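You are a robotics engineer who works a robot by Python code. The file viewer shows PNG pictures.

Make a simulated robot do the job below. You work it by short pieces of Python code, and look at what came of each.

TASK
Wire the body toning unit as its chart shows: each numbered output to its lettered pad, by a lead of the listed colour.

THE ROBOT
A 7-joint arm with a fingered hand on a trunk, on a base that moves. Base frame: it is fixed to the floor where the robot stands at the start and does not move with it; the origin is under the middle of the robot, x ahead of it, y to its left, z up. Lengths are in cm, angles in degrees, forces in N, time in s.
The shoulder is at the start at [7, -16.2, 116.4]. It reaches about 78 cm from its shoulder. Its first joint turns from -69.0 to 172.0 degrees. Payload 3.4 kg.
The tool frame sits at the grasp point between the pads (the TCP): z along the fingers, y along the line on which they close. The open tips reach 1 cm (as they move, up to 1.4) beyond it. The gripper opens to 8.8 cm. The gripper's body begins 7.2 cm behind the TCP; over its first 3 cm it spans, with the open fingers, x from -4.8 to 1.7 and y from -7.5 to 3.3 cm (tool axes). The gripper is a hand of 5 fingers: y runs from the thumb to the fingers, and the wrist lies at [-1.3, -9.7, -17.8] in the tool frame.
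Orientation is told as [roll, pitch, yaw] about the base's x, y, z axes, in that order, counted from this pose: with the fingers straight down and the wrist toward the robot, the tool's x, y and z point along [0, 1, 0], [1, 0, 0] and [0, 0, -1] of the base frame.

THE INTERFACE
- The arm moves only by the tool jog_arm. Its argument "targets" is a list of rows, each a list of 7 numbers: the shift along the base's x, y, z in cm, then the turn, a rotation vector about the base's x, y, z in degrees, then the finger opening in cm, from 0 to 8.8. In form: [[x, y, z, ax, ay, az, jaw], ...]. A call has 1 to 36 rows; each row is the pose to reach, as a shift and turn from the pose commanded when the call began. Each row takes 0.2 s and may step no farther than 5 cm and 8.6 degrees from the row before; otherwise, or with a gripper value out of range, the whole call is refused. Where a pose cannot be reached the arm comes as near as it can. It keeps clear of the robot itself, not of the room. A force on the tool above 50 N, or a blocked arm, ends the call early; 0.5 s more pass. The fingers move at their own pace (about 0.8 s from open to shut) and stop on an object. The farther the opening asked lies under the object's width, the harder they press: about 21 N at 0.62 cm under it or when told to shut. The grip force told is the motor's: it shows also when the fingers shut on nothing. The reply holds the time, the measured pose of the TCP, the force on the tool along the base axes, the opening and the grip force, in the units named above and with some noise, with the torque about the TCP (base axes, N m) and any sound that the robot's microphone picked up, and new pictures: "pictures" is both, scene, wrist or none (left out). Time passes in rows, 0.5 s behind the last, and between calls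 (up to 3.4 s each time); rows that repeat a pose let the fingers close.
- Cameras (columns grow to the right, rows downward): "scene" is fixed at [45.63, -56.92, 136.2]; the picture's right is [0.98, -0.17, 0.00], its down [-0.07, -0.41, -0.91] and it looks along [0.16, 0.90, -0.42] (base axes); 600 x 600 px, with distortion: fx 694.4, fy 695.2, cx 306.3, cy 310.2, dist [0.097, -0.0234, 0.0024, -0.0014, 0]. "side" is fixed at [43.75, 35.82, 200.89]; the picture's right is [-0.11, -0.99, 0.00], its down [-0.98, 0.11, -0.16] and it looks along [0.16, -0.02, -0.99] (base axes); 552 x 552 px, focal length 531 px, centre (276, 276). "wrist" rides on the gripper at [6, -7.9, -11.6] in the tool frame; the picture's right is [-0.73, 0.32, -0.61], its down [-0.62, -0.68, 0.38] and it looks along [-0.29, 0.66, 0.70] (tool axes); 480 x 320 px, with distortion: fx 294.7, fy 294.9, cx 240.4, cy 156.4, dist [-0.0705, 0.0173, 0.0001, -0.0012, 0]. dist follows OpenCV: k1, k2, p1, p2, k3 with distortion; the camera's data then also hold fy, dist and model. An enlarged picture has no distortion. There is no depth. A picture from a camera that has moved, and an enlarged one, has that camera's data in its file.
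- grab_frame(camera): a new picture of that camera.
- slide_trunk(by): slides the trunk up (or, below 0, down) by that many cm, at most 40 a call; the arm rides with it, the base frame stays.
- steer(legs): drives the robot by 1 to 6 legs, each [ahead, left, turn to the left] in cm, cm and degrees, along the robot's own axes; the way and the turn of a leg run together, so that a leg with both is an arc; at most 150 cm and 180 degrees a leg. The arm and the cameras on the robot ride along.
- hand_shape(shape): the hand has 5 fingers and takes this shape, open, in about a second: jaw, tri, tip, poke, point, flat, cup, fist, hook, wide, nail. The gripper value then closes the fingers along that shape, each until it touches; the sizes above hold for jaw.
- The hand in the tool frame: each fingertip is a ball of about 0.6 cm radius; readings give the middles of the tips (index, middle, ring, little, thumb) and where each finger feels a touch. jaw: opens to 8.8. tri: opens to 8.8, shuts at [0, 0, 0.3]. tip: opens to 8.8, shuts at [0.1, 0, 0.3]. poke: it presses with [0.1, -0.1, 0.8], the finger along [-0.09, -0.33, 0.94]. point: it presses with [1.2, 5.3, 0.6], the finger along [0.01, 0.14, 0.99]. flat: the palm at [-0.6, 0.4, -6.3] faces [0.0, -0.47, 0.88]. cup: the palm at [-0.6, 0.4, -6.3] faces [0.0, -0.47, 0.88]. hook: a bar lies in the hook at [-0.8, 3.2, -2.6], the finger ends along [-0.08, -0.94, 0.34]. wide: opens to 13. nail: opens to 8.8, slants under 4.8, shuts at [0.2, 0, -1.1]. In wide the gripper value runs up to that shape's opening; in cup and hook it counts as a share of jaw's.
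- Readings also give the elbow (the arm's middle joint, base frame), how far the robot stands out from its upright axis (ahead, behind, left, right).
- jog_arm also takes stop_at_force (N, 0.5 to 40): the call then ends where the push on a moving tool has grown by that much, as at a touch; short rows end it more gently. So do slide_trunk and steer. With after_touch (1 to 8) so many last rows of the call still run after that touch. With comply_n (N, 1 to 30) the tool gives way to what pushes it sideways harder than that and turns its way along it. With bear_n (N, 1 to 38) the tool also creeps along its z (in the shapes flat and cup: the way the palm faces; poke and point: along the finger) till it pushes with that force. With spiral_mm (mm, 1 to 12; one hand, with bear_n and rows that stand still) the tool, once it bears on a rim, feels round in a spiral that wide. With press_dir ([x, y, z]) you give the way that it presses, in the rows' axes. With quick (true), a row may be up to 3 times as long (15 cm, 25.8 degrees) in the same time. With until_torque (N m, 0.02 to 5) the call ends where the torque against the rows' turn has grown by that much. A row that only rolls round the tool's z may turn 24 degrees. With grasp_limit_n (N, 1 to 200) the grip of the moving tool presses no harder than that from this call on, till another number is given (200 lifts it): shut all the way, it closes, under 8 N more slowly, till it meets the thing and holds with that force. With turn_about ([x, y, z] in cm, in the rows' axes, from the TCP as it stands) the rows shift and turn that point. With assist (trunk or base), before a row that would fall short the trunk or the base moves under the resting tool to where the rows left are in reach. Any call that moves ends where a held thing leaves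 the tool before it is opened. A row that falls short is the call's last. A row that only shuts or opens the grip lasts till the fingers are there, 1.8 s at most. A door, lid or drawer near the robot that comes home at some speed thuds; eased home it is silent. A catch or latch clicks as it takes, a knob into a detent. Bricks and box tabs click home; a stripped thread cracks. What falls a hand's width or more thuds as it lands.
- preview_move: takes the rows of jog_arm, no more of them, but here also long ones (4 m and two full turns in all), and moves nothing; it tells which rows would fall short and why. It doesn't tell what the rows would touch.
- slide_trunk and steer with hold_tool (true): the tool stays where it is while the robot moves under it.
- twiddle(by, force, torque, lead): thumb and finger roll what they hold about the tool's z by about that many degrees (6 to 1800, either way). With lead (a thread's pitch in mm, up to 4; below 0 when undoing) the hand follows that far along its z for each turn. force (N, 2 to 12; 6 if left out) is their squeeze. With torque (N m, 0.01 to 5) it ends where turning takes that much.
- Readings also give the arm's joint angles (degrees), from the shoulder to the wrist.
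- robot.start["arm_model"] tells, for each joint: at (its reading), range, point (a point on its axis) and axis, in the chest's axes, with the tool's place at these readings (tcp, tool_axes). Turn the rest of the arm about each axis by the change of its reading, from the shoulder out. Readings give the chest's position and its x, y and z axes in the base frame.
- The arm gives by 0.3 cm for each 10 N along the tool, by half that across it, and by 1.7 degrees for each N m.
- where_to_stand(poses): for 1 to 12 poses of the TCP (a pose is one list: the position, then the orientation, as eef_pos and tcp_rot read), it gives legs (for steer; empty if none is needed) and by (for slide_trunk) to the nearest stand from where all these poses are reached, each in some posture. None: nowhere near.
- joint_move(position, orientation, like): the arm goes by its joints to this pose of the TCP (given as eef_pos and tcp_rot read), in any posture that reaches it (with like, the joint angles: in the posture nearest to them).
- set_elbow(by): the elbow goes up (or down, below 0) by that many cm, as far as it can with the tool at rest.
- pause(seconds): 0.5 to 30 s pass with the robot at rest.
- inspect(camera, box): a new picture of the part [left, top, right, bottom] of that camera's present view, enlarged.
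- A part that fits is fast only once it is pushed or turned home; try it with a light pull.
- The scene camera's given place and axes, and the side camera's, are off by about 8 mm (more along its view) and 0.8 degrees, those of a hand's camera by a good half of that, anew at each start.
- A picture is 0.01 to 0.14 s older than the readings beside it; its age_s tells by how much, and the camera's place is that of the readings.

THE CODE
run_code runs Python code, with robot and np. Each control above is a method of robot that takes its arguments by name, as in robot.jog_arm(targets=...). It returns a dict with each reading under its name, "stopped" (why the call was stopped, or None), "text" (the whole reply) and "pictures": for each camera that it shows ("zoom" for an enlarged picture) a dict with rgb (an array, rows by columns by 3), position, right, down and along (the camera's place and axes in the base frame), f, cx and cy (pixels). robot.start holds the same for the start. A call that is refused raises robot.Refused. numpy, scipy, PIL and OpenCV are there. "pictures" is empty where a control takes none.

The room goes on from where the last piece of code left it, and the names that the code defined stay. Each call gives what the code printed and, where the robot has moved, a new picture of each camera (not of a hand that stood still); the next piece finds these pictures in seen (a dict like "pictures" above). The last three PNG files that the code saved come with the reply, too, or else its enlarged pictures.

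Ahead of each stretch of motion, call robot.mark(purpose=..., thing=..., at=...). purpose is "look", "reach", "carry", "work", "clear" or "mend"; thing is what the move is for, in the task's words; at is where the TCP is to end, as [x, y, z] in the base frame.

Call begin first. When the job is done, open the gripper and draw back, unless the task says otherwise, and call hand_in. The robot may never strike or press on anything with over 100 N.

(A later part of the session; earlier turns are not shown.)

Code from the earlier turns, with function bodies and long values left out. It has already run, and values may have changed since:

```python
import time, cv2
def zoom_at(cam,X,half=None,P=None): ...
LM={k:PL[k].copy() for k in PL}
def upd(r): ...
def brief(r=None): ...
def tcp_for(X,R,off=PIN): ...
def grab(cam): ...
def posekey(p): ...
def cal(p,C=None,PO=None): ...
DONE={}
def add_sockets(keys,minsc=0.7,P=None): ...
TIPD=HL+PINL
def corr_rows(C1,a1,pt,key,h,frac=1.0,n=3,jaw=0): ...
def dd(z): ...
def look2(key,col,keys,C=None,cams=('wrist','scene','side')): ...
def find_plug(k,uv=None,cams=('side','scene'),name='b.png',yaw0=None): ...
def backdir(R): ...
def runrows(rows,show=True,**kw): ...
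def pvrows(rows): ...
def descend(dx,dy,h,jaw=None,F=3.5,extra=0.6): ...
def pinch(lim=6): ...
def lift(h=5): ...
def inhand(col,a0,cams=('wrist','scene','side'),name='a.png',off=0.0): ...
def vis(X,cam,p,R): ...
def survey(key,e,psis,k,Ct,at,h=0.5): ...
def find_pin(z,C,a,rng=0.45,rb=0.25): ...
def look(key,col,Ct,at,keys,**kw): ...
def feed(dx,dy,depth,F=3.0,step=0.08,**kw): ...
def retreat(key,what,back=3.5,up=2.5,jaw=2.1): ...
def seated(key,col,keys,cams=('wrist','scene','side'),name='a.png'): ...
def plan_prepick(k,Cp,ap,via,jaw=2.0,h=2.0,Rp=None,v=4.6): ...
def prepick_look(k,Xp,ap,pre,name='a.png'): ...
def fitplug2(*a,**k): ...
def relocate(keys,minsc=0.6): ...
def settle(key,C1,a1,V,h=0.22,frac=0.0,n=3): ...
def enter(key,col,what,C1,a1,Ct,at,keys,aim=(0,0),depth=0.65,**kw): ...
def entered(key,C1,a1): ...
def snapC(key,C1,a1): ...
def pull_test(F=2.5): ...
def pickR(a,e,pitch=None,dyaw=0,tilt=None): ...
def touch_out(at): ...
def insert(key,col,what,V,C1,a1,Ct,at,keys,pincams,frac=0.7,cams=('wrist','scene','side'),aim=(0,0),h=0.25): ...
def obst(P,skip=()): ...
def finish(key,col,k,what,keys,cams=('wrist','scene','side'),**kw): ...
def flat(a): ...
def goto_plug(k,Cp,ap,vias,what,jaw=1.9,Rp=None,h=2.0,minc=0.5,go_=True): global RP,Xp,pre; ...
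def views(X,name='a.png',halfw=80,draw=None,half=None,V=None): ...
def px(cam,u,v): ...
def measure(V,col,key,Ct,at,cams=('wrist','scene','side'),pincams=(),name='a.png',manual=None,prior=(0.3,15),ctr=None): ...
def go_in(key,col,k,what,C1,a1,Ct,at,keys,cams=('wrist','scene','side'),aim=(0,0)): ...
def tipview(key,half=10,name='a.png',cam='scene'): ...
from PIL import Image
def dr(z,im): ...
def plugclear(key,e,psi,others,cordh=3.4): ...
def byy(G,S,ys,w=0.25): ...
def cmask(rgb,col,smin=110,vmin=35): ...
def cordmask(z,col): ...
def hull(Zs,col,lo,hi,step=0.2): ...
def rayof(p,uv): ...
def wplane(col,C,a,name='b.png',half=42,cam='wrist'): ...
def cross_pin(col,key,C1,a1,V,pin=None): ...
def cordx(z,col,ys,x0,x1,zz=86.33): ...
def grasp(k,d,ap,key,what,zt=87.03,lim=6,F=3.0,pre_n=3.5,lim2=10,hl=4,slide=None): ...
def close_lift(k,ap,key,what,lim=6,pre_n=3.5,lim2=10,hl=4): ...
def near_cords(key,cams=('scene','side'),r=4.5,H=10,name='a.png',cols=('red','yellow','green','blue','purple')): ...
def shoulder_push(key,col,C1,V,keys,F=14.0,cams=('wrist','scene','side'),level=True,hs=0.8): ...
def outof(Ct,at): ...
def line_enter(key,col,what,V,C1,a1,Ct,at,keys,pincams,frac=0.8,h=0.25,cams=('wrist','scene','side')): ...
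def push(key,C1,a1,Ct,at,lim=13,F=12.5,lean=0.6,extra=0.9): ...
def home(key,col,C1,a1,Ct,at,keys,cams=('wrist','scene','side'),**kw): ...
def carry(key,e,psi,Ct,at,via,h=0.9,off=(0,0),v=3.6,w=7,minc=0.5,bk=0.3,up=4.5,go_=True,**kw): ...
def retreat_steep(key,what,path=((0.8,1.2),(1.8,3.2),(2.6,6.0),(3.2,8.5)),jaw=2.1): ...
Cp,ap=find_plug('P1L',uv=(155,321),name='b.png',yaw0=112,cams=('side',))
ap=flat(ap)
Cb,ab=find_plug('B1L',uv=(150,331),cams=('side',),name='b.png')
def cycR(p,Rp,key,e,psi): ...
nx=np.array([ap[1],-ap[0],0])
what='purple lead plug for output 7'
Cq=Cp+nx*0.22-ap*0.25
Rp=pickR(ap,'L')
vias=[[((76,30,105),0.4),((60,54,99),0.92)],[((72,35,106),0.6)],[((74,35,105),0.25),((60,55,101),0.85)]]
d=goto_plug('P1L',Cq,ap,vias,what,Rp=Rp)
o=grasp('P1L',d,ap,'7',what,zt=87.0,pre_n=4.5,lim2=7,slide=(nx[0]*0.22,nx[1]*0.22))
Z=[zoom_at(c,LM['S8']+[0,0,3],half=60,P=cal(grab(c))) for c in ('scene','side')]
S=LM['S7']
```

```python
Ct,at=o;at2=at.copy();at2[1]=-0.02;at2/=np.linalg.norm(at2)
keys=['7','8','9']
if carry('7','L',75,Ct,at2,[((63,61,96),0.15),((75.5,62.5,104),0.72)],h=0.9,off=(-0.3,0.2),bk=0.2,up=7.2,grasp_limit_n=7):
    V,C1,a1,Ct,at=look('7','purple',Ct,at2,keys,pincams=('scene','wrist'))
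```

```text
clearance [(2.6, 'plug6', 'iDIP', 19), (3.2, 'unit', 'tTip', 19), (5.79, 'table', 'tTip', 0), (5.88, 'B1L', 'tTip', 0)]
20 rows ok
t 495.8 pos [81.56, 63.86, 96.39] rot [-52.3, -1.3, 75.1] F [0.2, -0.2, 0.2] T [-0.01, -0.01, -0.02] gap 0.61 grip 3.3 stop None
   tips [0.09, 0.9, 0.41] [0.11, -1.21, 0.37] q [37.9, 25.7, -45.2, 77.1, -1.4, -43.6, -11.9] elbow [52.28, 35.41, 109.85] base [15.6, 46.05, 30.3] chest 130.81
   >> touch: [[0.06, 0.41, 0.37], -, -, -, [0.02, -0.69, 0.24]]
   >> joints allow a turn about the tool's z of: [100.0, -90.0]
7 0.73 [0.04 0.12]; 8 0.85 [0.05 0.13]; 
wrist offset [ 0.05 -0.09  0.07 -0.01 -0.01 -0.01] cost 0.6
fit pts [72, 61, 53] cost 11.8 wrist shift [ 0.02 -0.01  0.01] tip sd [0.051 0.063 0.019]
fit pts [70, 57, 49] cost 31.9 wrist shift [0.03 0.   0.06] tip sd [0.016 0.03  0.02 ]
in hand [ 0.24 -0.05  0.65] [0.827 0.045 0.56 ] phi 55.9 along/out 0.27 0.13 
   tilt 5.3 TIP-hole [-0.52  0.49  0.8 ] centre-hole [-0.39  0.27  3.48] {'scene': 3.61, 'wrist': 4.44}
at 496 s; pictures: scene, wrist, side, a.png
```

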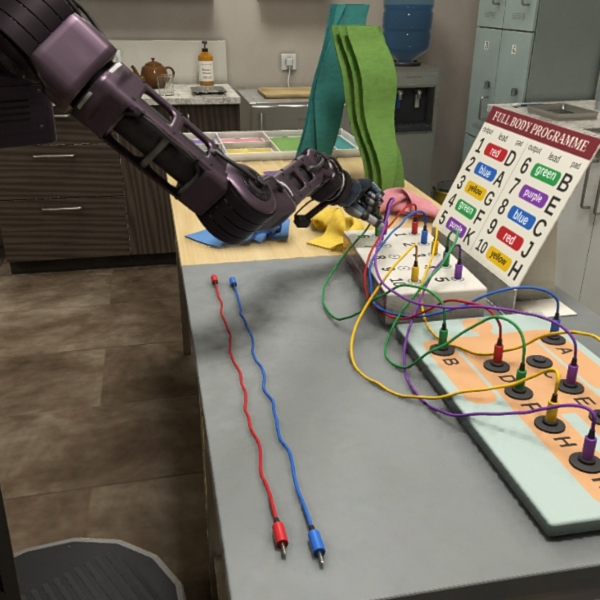

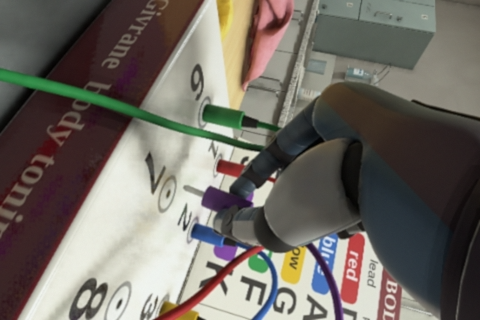

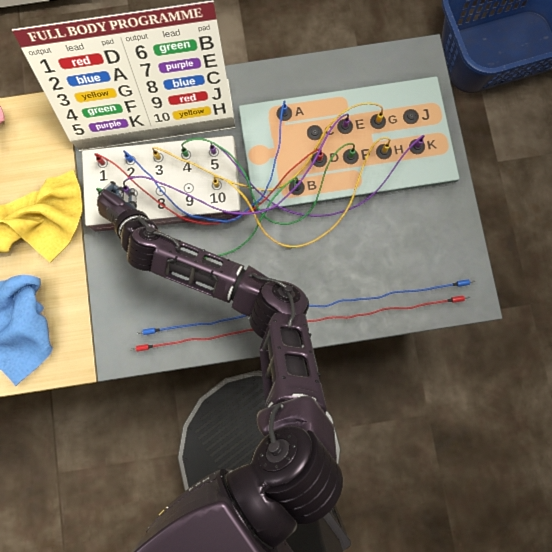

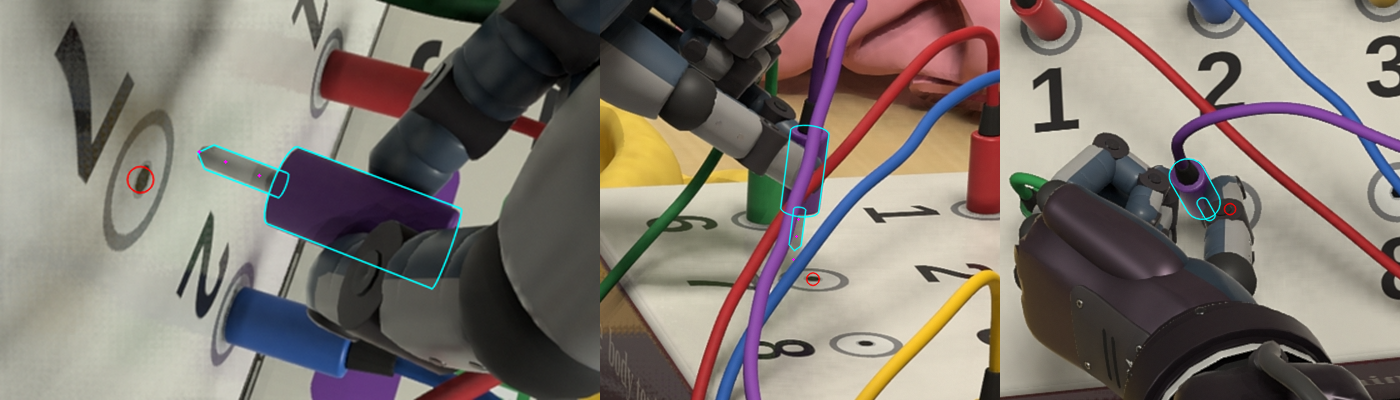

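```python
settle('7',C1,a1,V,h=0.25,frac=0.85)
V,C1,a1,Ct,at=look('7','purple',Ct,at,keys,pincams=('scene','wrist'),prior=(0.12,2.5))
z=tipview('7',half=10,name='b.png')
```

```text
t 496.7 pos [81.83, 63.43, 95.99] rot [-55.2, 2.2, 75.1] F [0.4, -0.9, 0.0] T [0.0, -0.05, -0.01] gap 0.61 grip 3.4 stop None
   tips [0.09, 0.9, 0.41] [0.11, -1.21, 0.37] q [38.5, 24.8, -46.5, 75.1, -4.2, -44.5, -13.1] elbow [52.24, 36.1, 109.4] base [15.6, 46.05, 30.3] chest 130.81
   >> touch: [[0.09, 0.45, 0.42], -, -, -, [0.0, -0.71, 0.26]]
   >> joints allow a turn about the tool's z of: [90.0, -90.0]
7 0.68 [ 0.07 -0.04]; 8 0.87 [ 0.09 -0.08]; 
wrist offset [ 0.05  0.08  0.03  0.01 -0.01  0.01] cost 0.4
fit pts [71, 51, 51] cost 15.2 wrist shift [ 0.01  0.01 -0.  ] tip sd [0.048 0.057 0.022]
fit pts [70, 31, 49] cost 24.0 wrist shift [0.02 0.01 0.06] tip sd [0.016 0.028 0.023]
in hand [ 0.24 -0.03  0.68] [0.829 0.048 0.558] phi 56.1 along/out 0.29 0.17 
   tilt 0.9 TIP-hole [-0.06  0.02  0.32] centre-hole [-0.04 -0.01  3.01] {'scene': 3.14, 'wrist': 4.26}
hole px [308.  339.2]
at 497 s; pictures: scene, wrist, side, a.png, b.png
```

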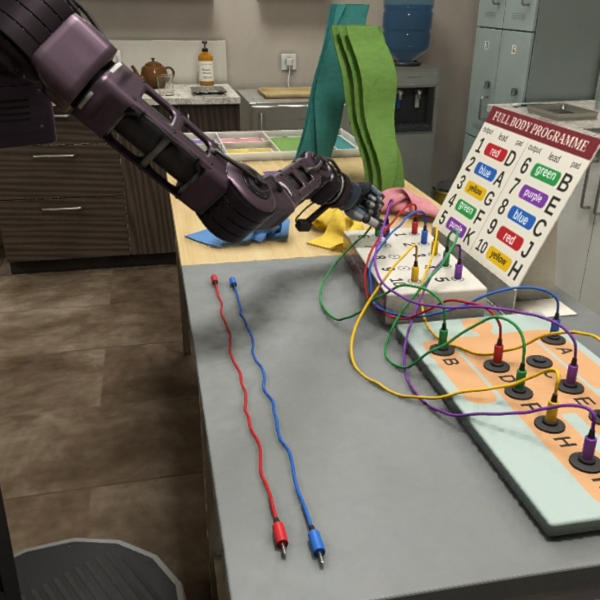

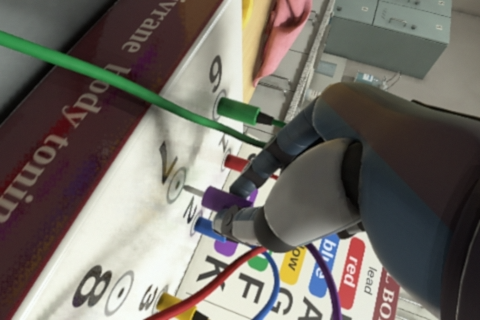

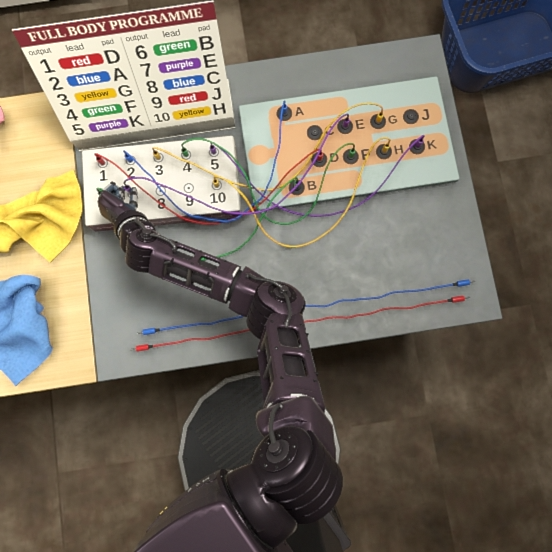

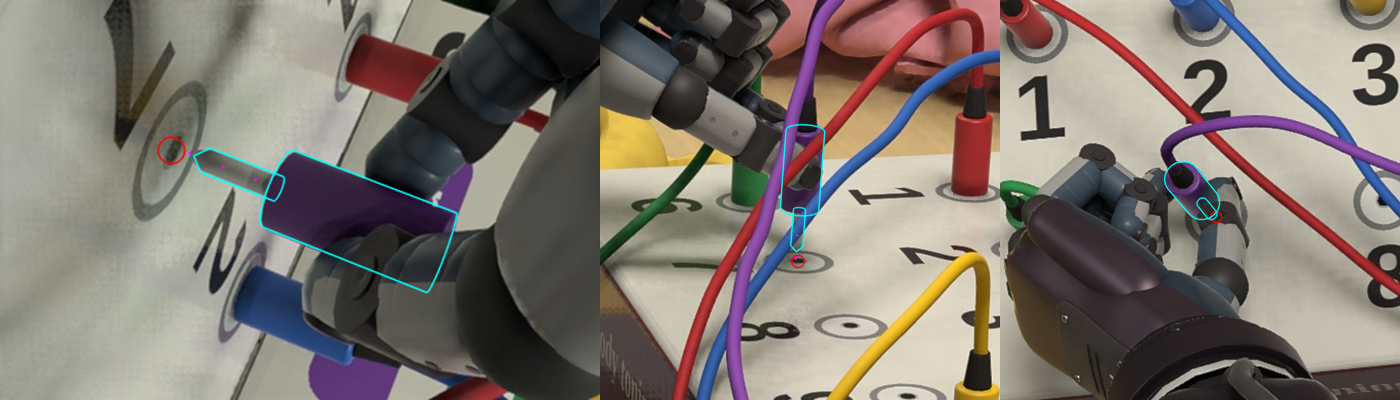

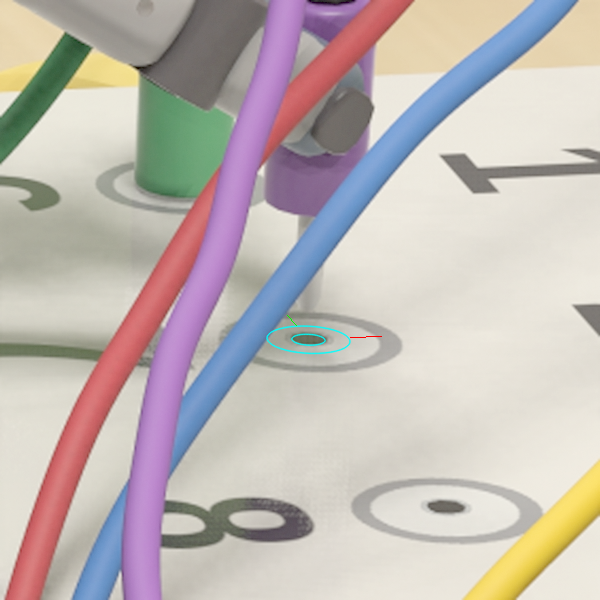

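```python
C1=LM['S7']+np.array([-0.02,0.04,0.32])-a1*TIPD
V,C1,a1,Ct,at=enter('7','purple',what,C1,a1,Ct,at,keys,name='a.png',prior=(0.15,3),depth=0.75)
ok=entered('7',C1,a1);o_=outof(Ct,at);print('ENTERED',ok,o_,touch_out(at))
if ok and abs(o_)<0.22:
    sn,(V,C1,a1,Ct,at)=home('7','purple',C1,a1,Ct,at,keys,lim=16,F=15,extra=1.15);print(sn)
```

```text
t 500.2 pos [81.86, 63.46, 94.98] rot [-55.6, 2.1, 75.0] F [0.5, 1.0, 1.3] T [0.02, -0.01, 0.03] gap 0.54 grip 6.4 stop stopped in row 14: the force on the tool changed by as much as was asked; the commanded pose now lies on the row's line, as far along as the tool got
   tips [0.08, 1.05, 0.39] [0.03, -1.03, 0.27] q [37.8, 24.1, -46.3, 73.6, -6.1, -43.0, -12.2] elbow [51.65, 36.63, 109.07] base [15.6, 46.05, 30.3] chest 130.81
   >> touch: [[0.2, 0.59, 0.42], -, -, -, [-0.06, -0.64, 0.25]]
   >> joints allow a turn about the tool's z of: [90.0, -90.0]
   >> stopped in row 14: the force on the tool changed by as much as was asked; the commanded pose now lies on the row's line, as far along as the tool got
7 0.48 [ 0.11 -0.02]; 8 0.82 [ 0.11 -0.03]; 
wrist offset [ 0.03  0.06  0.07  0.   -0.01  0.01] cost 0.3
fit pts [69, 50, 52] cost 10.0 wrist shift [0.01 0.   0.01] tip sd [0.045 0.065 0.024]
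in hand [ 0.14 -0.01  0.59] [0.808 0.047 0.587] phi 54.0 along/out 0.22 0.15 
   tilt 1.8 TIP-hole [ 0.03 -0.   -0.41] centre-hole [-0.06 -0.01  2.28] {}
ENTERED True 0.15495960267521472 -0.01
lean [ 0.16 -0.02] depth 2.1
t 503.4 pos [81.9, 63.54, 93.66] rot [-56.0, 1.5, 75.1] F [-1.9, 0.5, 14.8] T [0.06, -0.06, -0.03] gap 0.59 grip 15.7 stop None
   tips [0.12, 0.93, 0.31] [-0.29, -0.99, 0.19] q [37.2, 22.5, -45.8, 69.5, -9.0, -39.2, -10.7] elbow [51.3, 36.91, 108.89] base [15.6, 46.05, 30.3] chest 130.91
   >> touch: [[0.09, 0.6, 0.29], -, -, -, [-0.35, -0.66, 0.23]]
   >> joints allow a turn about the tool's z of: [80.0, -80.0]
   >> heard: snap
SNAP True
7 0.11 [-0.02 -0.05]; 8 0.8 [-0.01 -0.07]; 
wrist offset [-0.    0.05 -0.03  0.    0.    0.01] cost 0.1
fit pts [68, 39, 64] cost 16.7 wrist shift [0.   0.06 0.05] tip sd [0.047 0.057 0.021]
in hand [-0.15  0.05  0.42] [ 0.833 -0.029  0.552] phi 56.5 along/out 0.04 0.18 
   tilt 3.3 TIP-hole [-0.03 -0.11 -1.36] centre-hole [0.02 0.04 1.32] {}
True
at 503 s; pictures: scene, wrist, side, a.png, b.png
```

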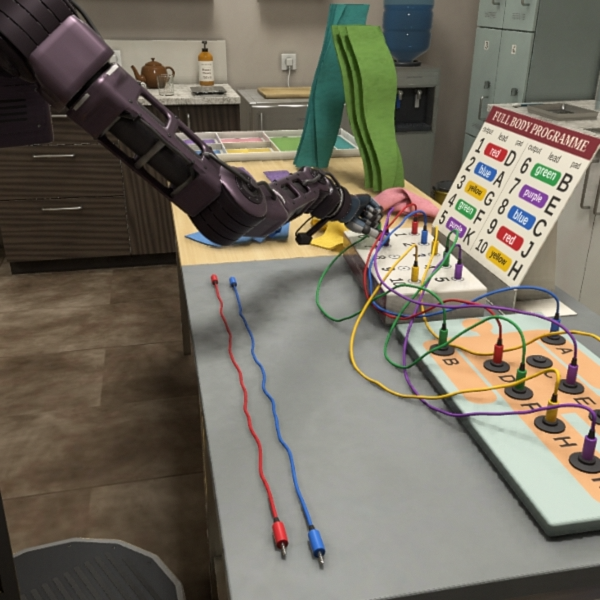

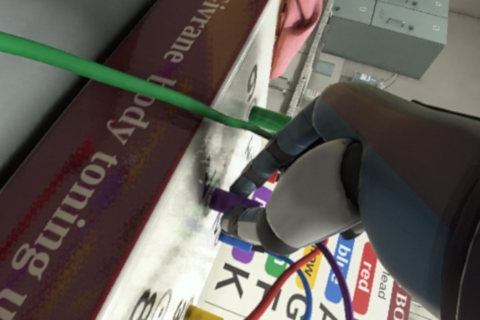

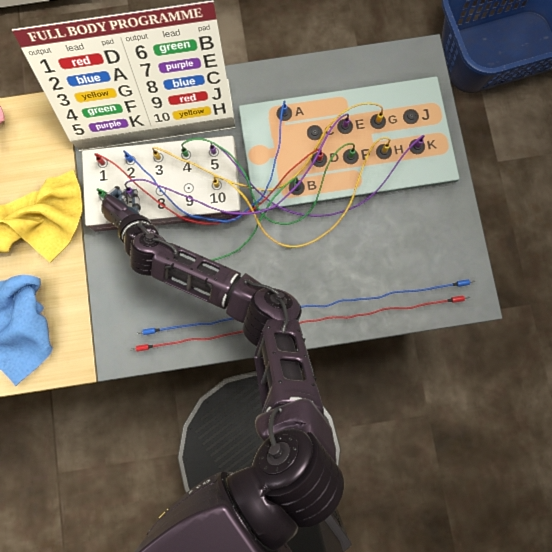

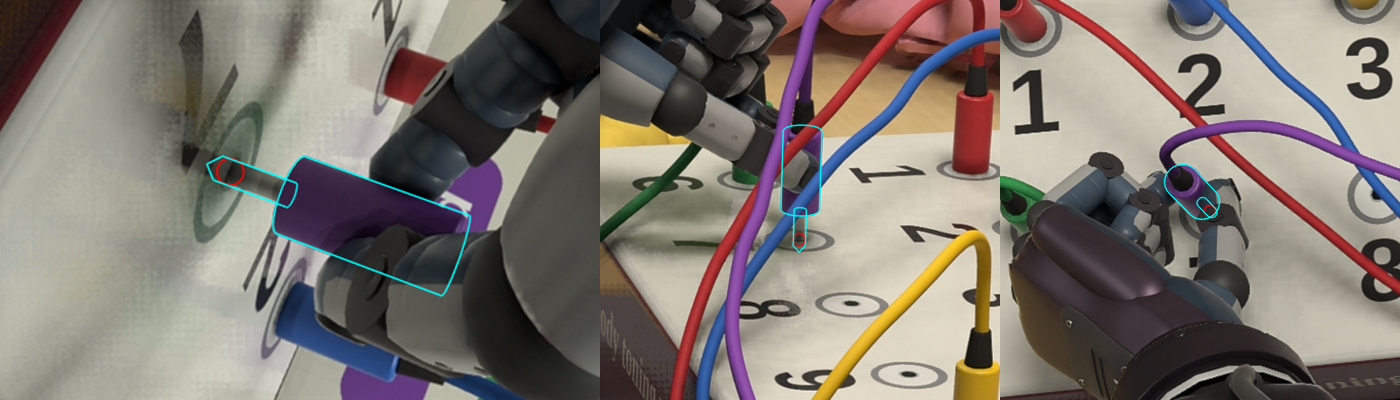

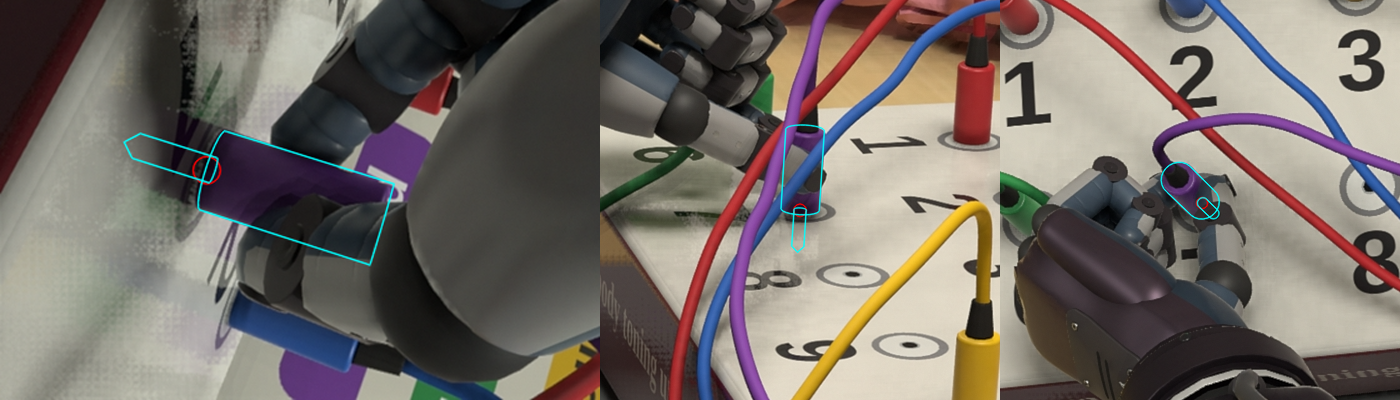

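```python
pull_test();retreat_steep('7',what,path=((1.2,0.8),(2.5,2.5),(3.4,5),(4.0,7.5)))
C,a=seated('7','purple',['8','9'],name='c.png')
if abs(C[2]-LM['S7'][2]-1.33)<0.15:DONE['7']='P1'
Cp,ap=find_plug('B1L',uv=(150,331),name='b.png'); ap=flat(ap)
Z=[zoom_at(c,LM['S8']+[0,0,3],half=60,P=cal(grab(c))) for c in ('scene','side')]
S=LM['S8']
for col in ('red','blue','purple'):
    G=hull(Z,col,S+[-8,-10,-1],S+[6,5,10],0.12);print(col);byy(G,S,np.arange(-8,4.1,2),w=0.13)
Image.fromarray(np.hstack([cv2.resize(z['rgb'],(600,600)) for z in Z])).save('a.png')
```

```text
pull: F [-1.9, 0.9, 1.8] pos [82.05, 63.61, 93.9] stopped in row 6:  []
clearance [(0.79, 'unit', 'tTip', 0), (1.54, 'plug6', 'mPIP', 0), (6.25, 'plug2', 'iTip', 0), (6.86, 'table', 'tTip', 0)]
8 0.9 [-0.    0.05]; 
wrist offset [ 0.01 -0.04  0.02 -0.   -0.   -0.  ] cost 0.1
fit pts [99, 55, 102] cost 16.6 wrist shift [ 0.03 -0.01 -0.02] tip sd [0.026 0.02  0.015]
SEATED? 7 centre-hole [ 0.01 -0.01  1.33] tilt 1.7
fit blue [53.26 63.38 86.53] [-0.038  0.999 -0.009] pts [101, 81] cost/pt 0.7
B1L [53.26 63.38 86.53] yaw 92.2 was [53.23 63.36 86.92]
red
  dy -8.0 [([-7.6, -0.7], 17)]
  dy -6.0 [([-7.0, -0.6], 35)]
  dy -4.0 [([-6.3, -0.2], 106)]
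  dy -2.0 [([-6.3, 9.5], 12), ([-5.1, 1.7], 42)]
  dy 0.0 [([-4.3, 8.6], 9), ([-3.5, 3.0], 47)]
  dy 2.0 [([-1.8, 4.2], 11), ([-2.1, 7.9], 25)]
  dy 4.0 [([0.3, 5.1], 35), ([0.2, 8.2], 3)]
blue
  dy -8.0 [([-6.7, -0.1], 102)]
  dy -6.0 [([-6.2, -0.1], 84)]
  dy -4.0 [([-5.0, 1.6], 66)]
  dy -2.0 [([-2.8, 3.5], 50)]
  dy 0.0 [([0.4, 5.7], 35)]
  dy 2.0 [([2.7, 6.9], 56)]
  dy 4.0 [([4.9, 7.0], 67)]
purple
  dy -8.0 [([-4.8, 6.0], 57)]
  dy -6.0 [([-3.5, 6.0], 131)]
  dy -4.0 [([-2.9, 8.0], 72), ([-2.5, 5.9], 8)]
  dy -2.0 [([-2.1, 8.6], 47)]
  dy 0.0 [([-1.0, 8.9], 34)]
  dy 2.0 [([-0.2, 8.5], 32)]
  dy 4.0 [([0.1, 7.6], 30)]
at 507 s; pictures: scene, wrist, side, c.png, b.png, a.png
```

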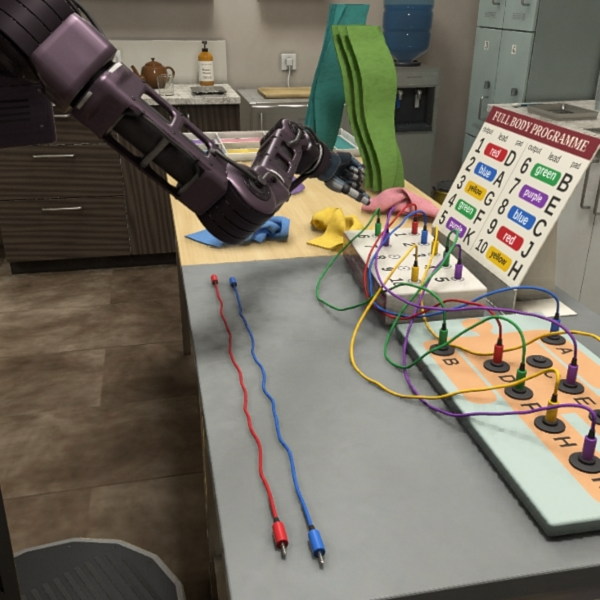

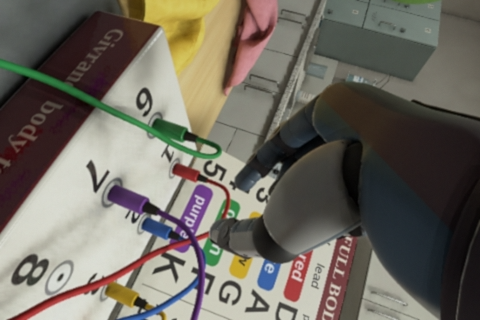

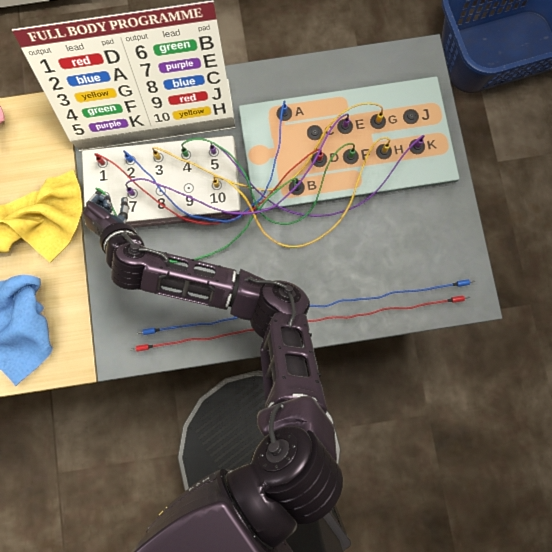

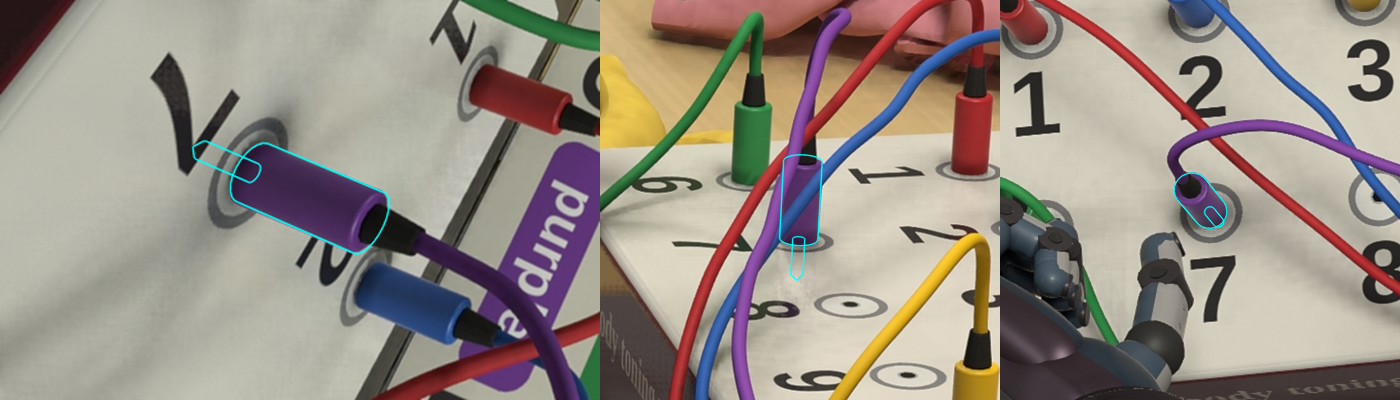

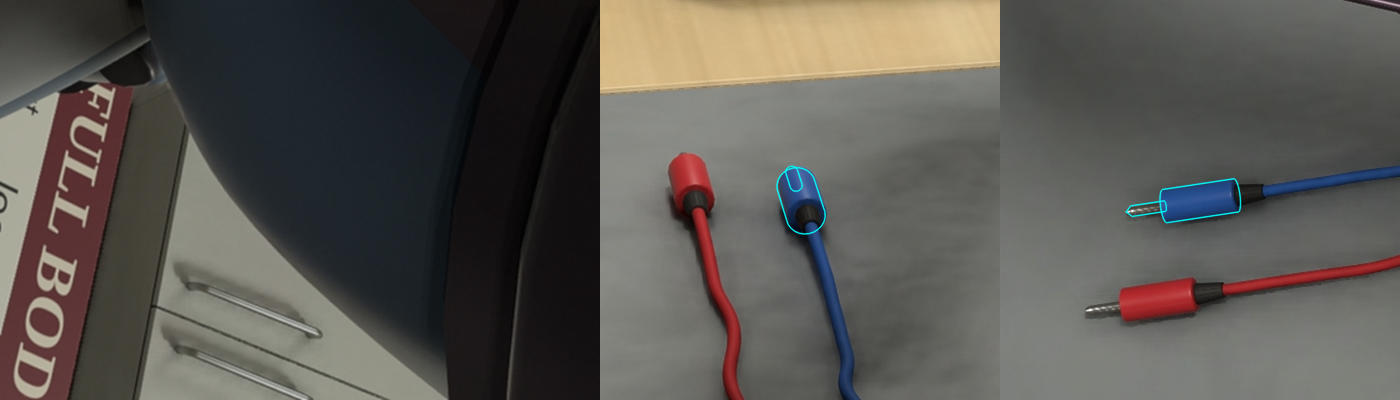

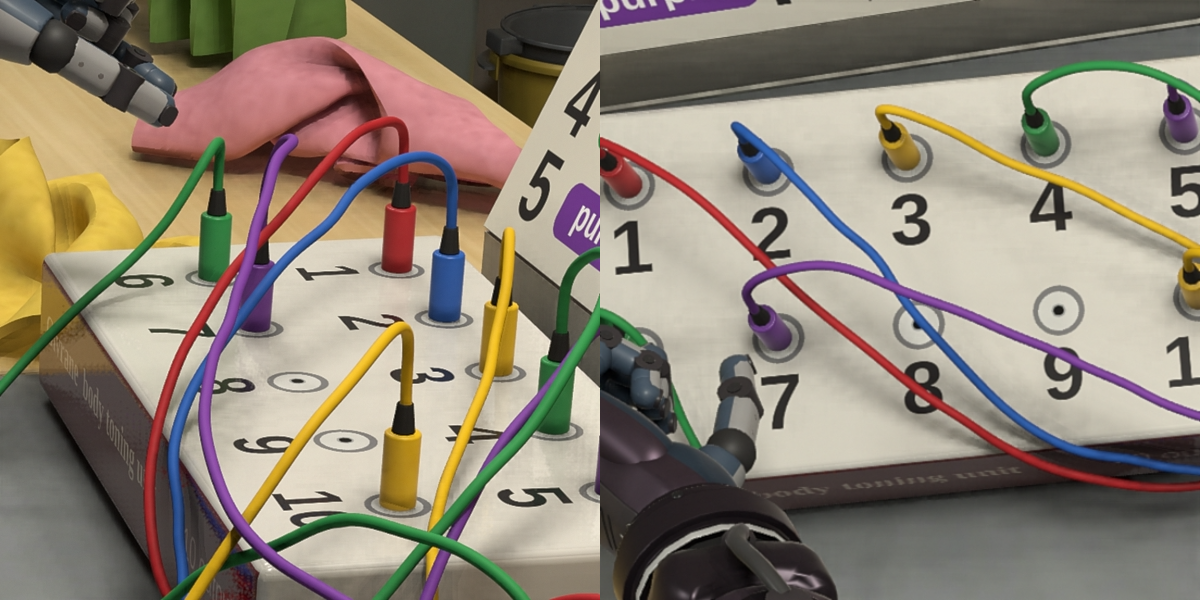

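```python
what='blue lead plug for output 8'
Cp=np.r_[(Cp[:2]+Cb[:2])/2,86.8]
vias=[[((69,65,102),0.2),((57,63.5,98),0.8)],[((68,64,103),0.4),((58,62,99),0.95)],[((68,65,103),0.1),((58,63,100),0.65)]]
d=goto_plug('B1L',Cp,ap,vias,what)
```

```text
clearance [(1.45, 'R1L', 'tTip', 18), (2.13, 'table', 'tTip', 18), (7.64, 'plug7', 'iTip', 0), (8.06, 'plug6', 'iTip', 0)]
via [((69, 65, 102), 0.2), ((57, 63.5, 98), 0.8)] 19 rows; at pick [(0.71, 'table', 'lPIP'), (0.79, 'R1L', 'tIP'), (9.0, 'B1R', 'iTip')]
t 512.1 pos [53.2, 63.06, 89.2] rot [39.0, 1.2, 2.5] F [-0.4, 0.4, -0.7] T [-0.02, -0.01, -0.02] gap 1.96 grip 0.0 stop None
   tips [-0.02, 1.57, 0.41] [-0.03, -1.62, 0.24] q [-12.2, 12.0, -21.7, 116.2, -5.9, -50.9, 70.1] elbow [29.26, 28.78, 100.51] base [15.6, 46.05, 30.3] chest 130.76
   >> joints allow a turn about the tool's z of: [40.0, -330.0]
cam tool [53.23 62.91 89.32] reading [53.2  63.06 89.2 ] to go [ 0.04  0.12 -0.14]
at 512 s; pictures: scene, wrist, side, a.png
```

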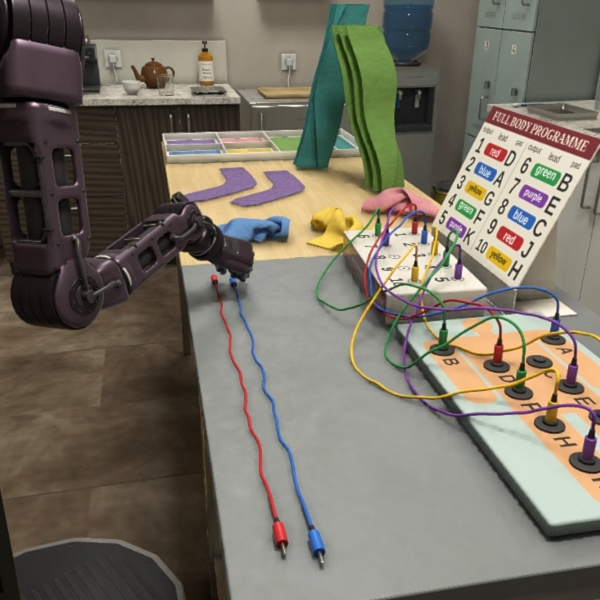

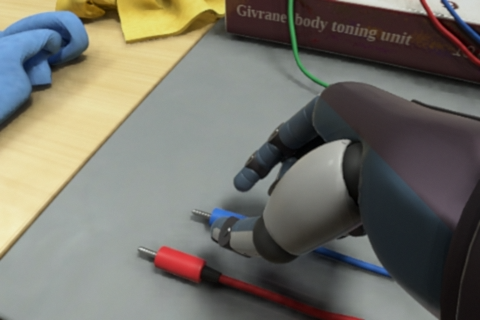

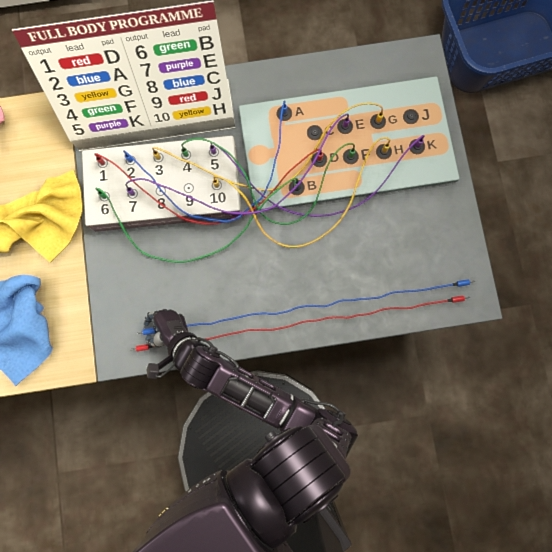

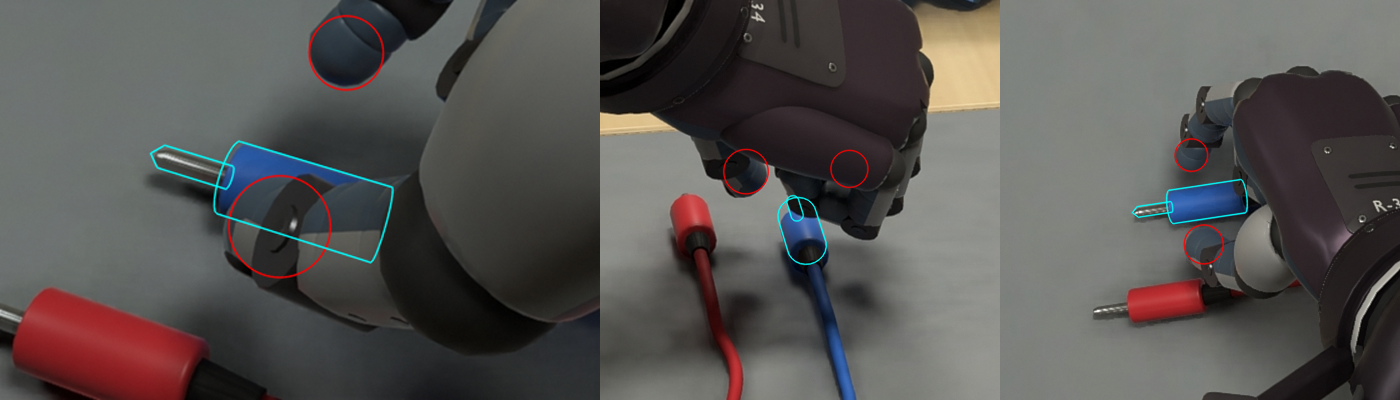

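```python
o=grasp('B1L',d+np.array([0.05,0,0]),ap,'8',what,zt=87.05,pre_n=5.0,lim2=8)
if o is not None:
    Ct,at=o; survey('8','L',[55,60,70],'B1L',Ct,at)
```

```text
t 515.0 pos [53.43, 63.19, 86.98] rot [39.0, 1.2, 2.5] F [0.0, 0.2, -0.7] T [-0.03, -0.03, -0.01] gap 2.26 grip 0.1 stop stopped in row 12: the force on the tool changed by as much as was asked; the commanded pose now lies on the row's line, as far along as the tool got
   tips [0.09, 1.48, 0.25] [-0.03, -1.62, 0.24] q [-11.4, 12.6, -22.9, 111.0, -7.3, -46.4, 72.7] elbow [29.62, 29.27, 100.46] base [15.6, 46.05, 30.3] chest 130.78
   >> joints allow a turn about the tool's z of: [40.0, -320.0]
   >> stopped in row 12: the force on the tool changed by as much as was asked; the commanded pose now lies on the row's line, as far along as the tool got
t 516.3 pos [53.41, 63.16, 86.96] rot [39.2, 0.9, 2.5] F [1.6, -0.1, 5.1] T [0.02, 0.0, -0.03] gap 0.92 grip 6.0 stop None
   tips [0.05, 0.91, 0.38] [0.1, -1.07, 0.28] q [-11.6, 12.5, -22.8, 110.8, -7.5, -45.8, 72.7] elbow [29.59, 29.26, 100.61] base [15.6, 46.05, 30.3] chest 130.79
   >> mean force: [2.19, -0.41, 6.64]
   >> touch: [[-0.07, 0.76, 0.55], -, -, -, [-0.07, -0.83, 0.39]]
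   >> joints allow a turn about the tool's z of: [40.0, -320.0]
span 1.98 touch out 0.44
t 517.8 pos [53.29, 63.01, 90.81] rot [39.0, 1.1, 2.6] F [-0.4, 0.9, 0.1] T [0.01, 0.02, 0.0] gap 0.87 grip 3.8 stop None
   tips [0.08, 0.97, 0.3] [0.04, -1.03, 0.14] q [-10.8, 13.0, -22.5, 118.7, -5.6, -54.4, 71.2] elbow [29.96, 28.98, 100.63] base [15.6, 46.05, 30.3] chest 130.79
   >> touch: [[0.1, 0.65, 0.33], -, -, -, [0.0, -0.72, 0.25]]
   >> joints allow a turn about the tool's z of: [30.0, -330.0]
touch out 0.13
fit blue [53.33 63.35 90.5 ] [-0.074  0.981  0.177] pts [61, 6, 105] cost/pt 1.19
in hand [-0.01 -0.04  0.42] [ 0.876 -0.035  0.482] phi 61.2 along 0.04 out 0.21 span 2.01
55 margin 9 scene tip/base 1.57 0.4 side tip/top -0.56 0.97 [(0.82, 'plug7', 'iPIP'), (1.02, 'unit', 'tIP')]
60 margin 10 scene tip/base 1.55 0.37 side tip/top -0.47 0.95 [(1.02, 'unit', 'tIP'), (1.1, 'plug7', 'iPIP')]
70 margin 12 scene tip/base 1.51 0.31 side tip/top -0.28 0.68 [(1.02, 'unit', 'tIP'), (1.6, 'plug7', 'mPIP')]
at 518 s; pictures: scene, wrist, side, a.png
```

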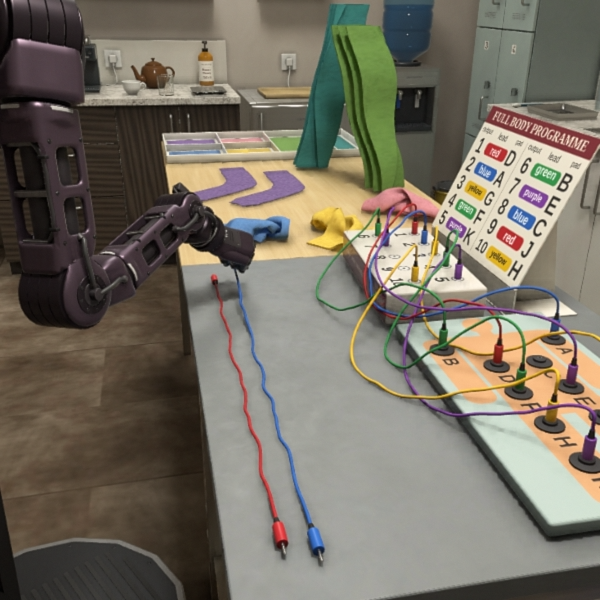

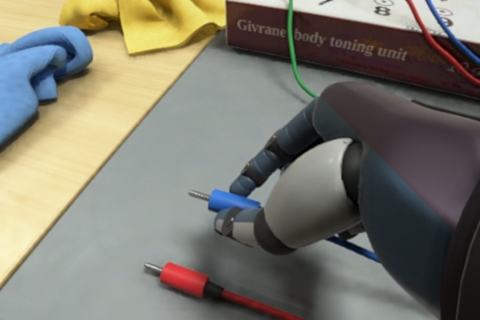

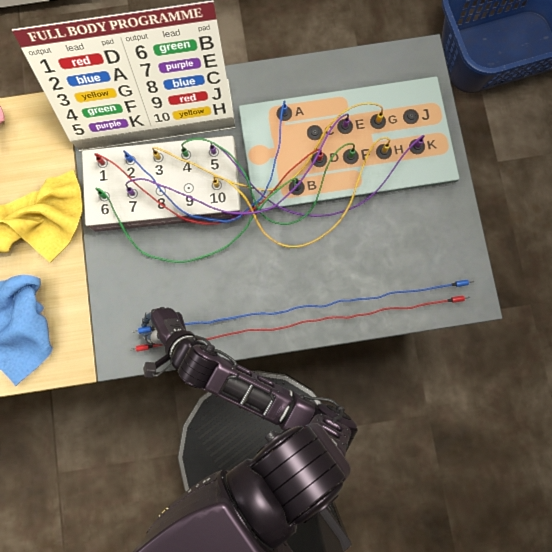

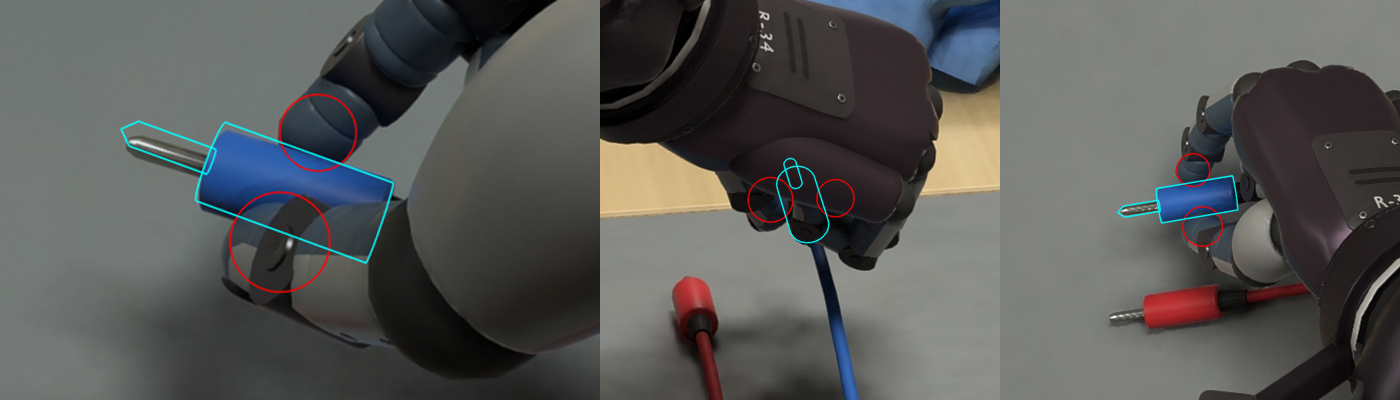

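```python
Ct,at=np.array([-0.01,-0.03,0.44]),np.array([0.825,0.0,0.565]);at/=np.linalg.norm(at)
keys=['8','9']
if carry('8','L',62,Ct,at,[((58,61,97),0.18),((69,60,103.5),0.7)],h=6.2,off=(-4.4,2.2),bk=1.5,up=2.0,grasp_limit_n=8.5):
    S=LM['S8']
    V,C1,a1,Ct,at=look('8','blue',Ct,at,keys,pincams=('scene','wrist'))
    Z=[zoom_at('scene',S+[0,0,4],half=50,P=cal(grab('scene'))),grab('wrist')]
    for col in ('red','blue','purple'):
        G=hull(Z,col,S+[-6,-5,0],S+[5,5,10],0.12);print(col);byy(G,S,np.arange(-4,4.1,1),w=0.13)
    Image.fromarray(np.hstack([cv2.resize(Z[0]['rgb'],(600,600)),cv2.resize(zoom_at('side',S+[0,0,4],half=50,P=cal(grab('side')))['rgb'],(600,600))])).save('b.png')
```

```text
clearance [(5.57, 'R1L', 'tTip', 0), (5.86, 'table', 'tTip', 0), (6.13, 'plug7', 'iTip', 17), (8.2, 'unit', 'tTip', 17)]
18 rows ok
t 522.6 pos [77.64, 59.87, 101.2] rot [-55.5, -0.4, 61.9] F [0.4, 0.8, -0.2] T [0.02, -0.03, -0.04] gap 0.71 grip 4.4 stop None
   tips [0.04, 0.96, 0.31] [0.11, -1.12, 0.23] q [23.7, 12.5, -20.9, 96.5, -18.6, -63.4, -26.4] elbow [44.99, 38.21, 104.38] base [15.6, 46.05, 30.3] chest 130.82
   >> touch: [[0.08, 0.54, 0.44], -, -, -, [0.0, -0.59, 0.29]]
   >> joints allow a turn about the tool's z of: [100.0, -120.0]
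8 0.82 [-0.09  0.09]; 9 0.93 [-0.09  0.07]; 
wrist offset [ 0.02 -0.1  -0.07 -0.    0.01 -0.01] cost 0.6
fit pts [68, 72, 49] cost 14.5 wrist shift [ 0.01 -0.05  0.01] tip sd [0.044 0.056 0.017]
fit pts [40, 61, 45] cost 34.2 wrist shift [-0.02  0.   -0.06] tip sd [0.017 0.031 0.019]
in hand [0.16 0.03 0.5 ] [0.897 0.066 0.437] phi 64.0 along/out 0.19 0.17 
   tilt 9.6 TIP-hole [-4.61  2.65  5.85] centre-hole [-4.34  2.29  8.5 ] {'scene': 4.33, 'wrist': 3.72}
red
  dy -4.0 [([-1.5, 8.4], 5), ([2.2, 7.0], 37)]
  dy -3.0 [([-5.7, 0.8], 20), ([2.4, 7.1], 91), ([-1.1, 8.4], 6), ([-1.6, 7.7], 14)]
  dy -2.0 [([-5.1, 1.8], 26), ([2.2, 7.5], 6), ([-0.9, 7.8], 79), ([0.6, 8.0], 3)]
  dy -1.0 [([-4.3, 2.4], 17)]
  dy 0.0 [([-3.5, 2.9], 19)]
  dy 1.0 [([-2.6, 3.7], 26)]
  dy 3.0 [([-0.8, 4.6], 15)]
  dy 4.0 [([0.5, 5.0], 20), ([4.6, 3.3], 50)]
blue
  dy -4.0 [([1.7, 9.3], 40), ([3.4, 9.1], 19), ([-5.0, 1.6], 23), ([-4.0, 1.4], 25)]
  dy -3.0 [([-3.7, 2.4], 52), ([2.9, 9.1], 62), ([-3.2, 9.7], 16), ([-5.4, 9.6], 1)]
  dy -2.0 [([-2.9, 3.5], 46), ([-5.1, 9.7], 16), ([-2.9, 9.7], 29)]
  dy -1.0 [([4.7, 3.4], 42), ([-5.0, 9.9], 20), ([-2.5, 4.7], 28), ([-1.4, 4.5], 20)]
  dy 0.0 [([4.9, 4.5], 17), ([-2.1, 5.9], 35), ([0.2, 5.5], 56)]
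  dy 1.0 [([1.6, 6.3], 27), ([-4.8, 7.7], 27), ([-1.7, 7.0], 29)]
  dy 2.0 [([2.4, 6.6], 6), ([-4.5, 7.5], 59), ([-1.5, 7.0], 37)]
  dy 3.0 [([3.4, 6.7], 137), ([-1.3, 7.3], 85), ([-3.8, 7.6], 10)]
  dy 4.0 [([4.7, 6.9], 2), ([-3.5, 7.4], 8), ([-0.9, 4.2], 44)]
purple
  dy -4.0 [([-2.6, 7.8], 25)]
  dy -3.0 [([-2.2, 8.2], 23)]
  dy -2.0 [([-1.8, 8.5], 33), ([1.2, 8.3], 2)]
  dy -1.0 [([-1.4, 8.7], 28)]
  dy 0.0 [([-0.9, 8.7], 25)]
  dy 4.0 [([-0.4, 5.1], 3), ([-0.1, 5.9], 81)]
at 523 s; pictures: scene, wrist, side, a.png, b.png
```

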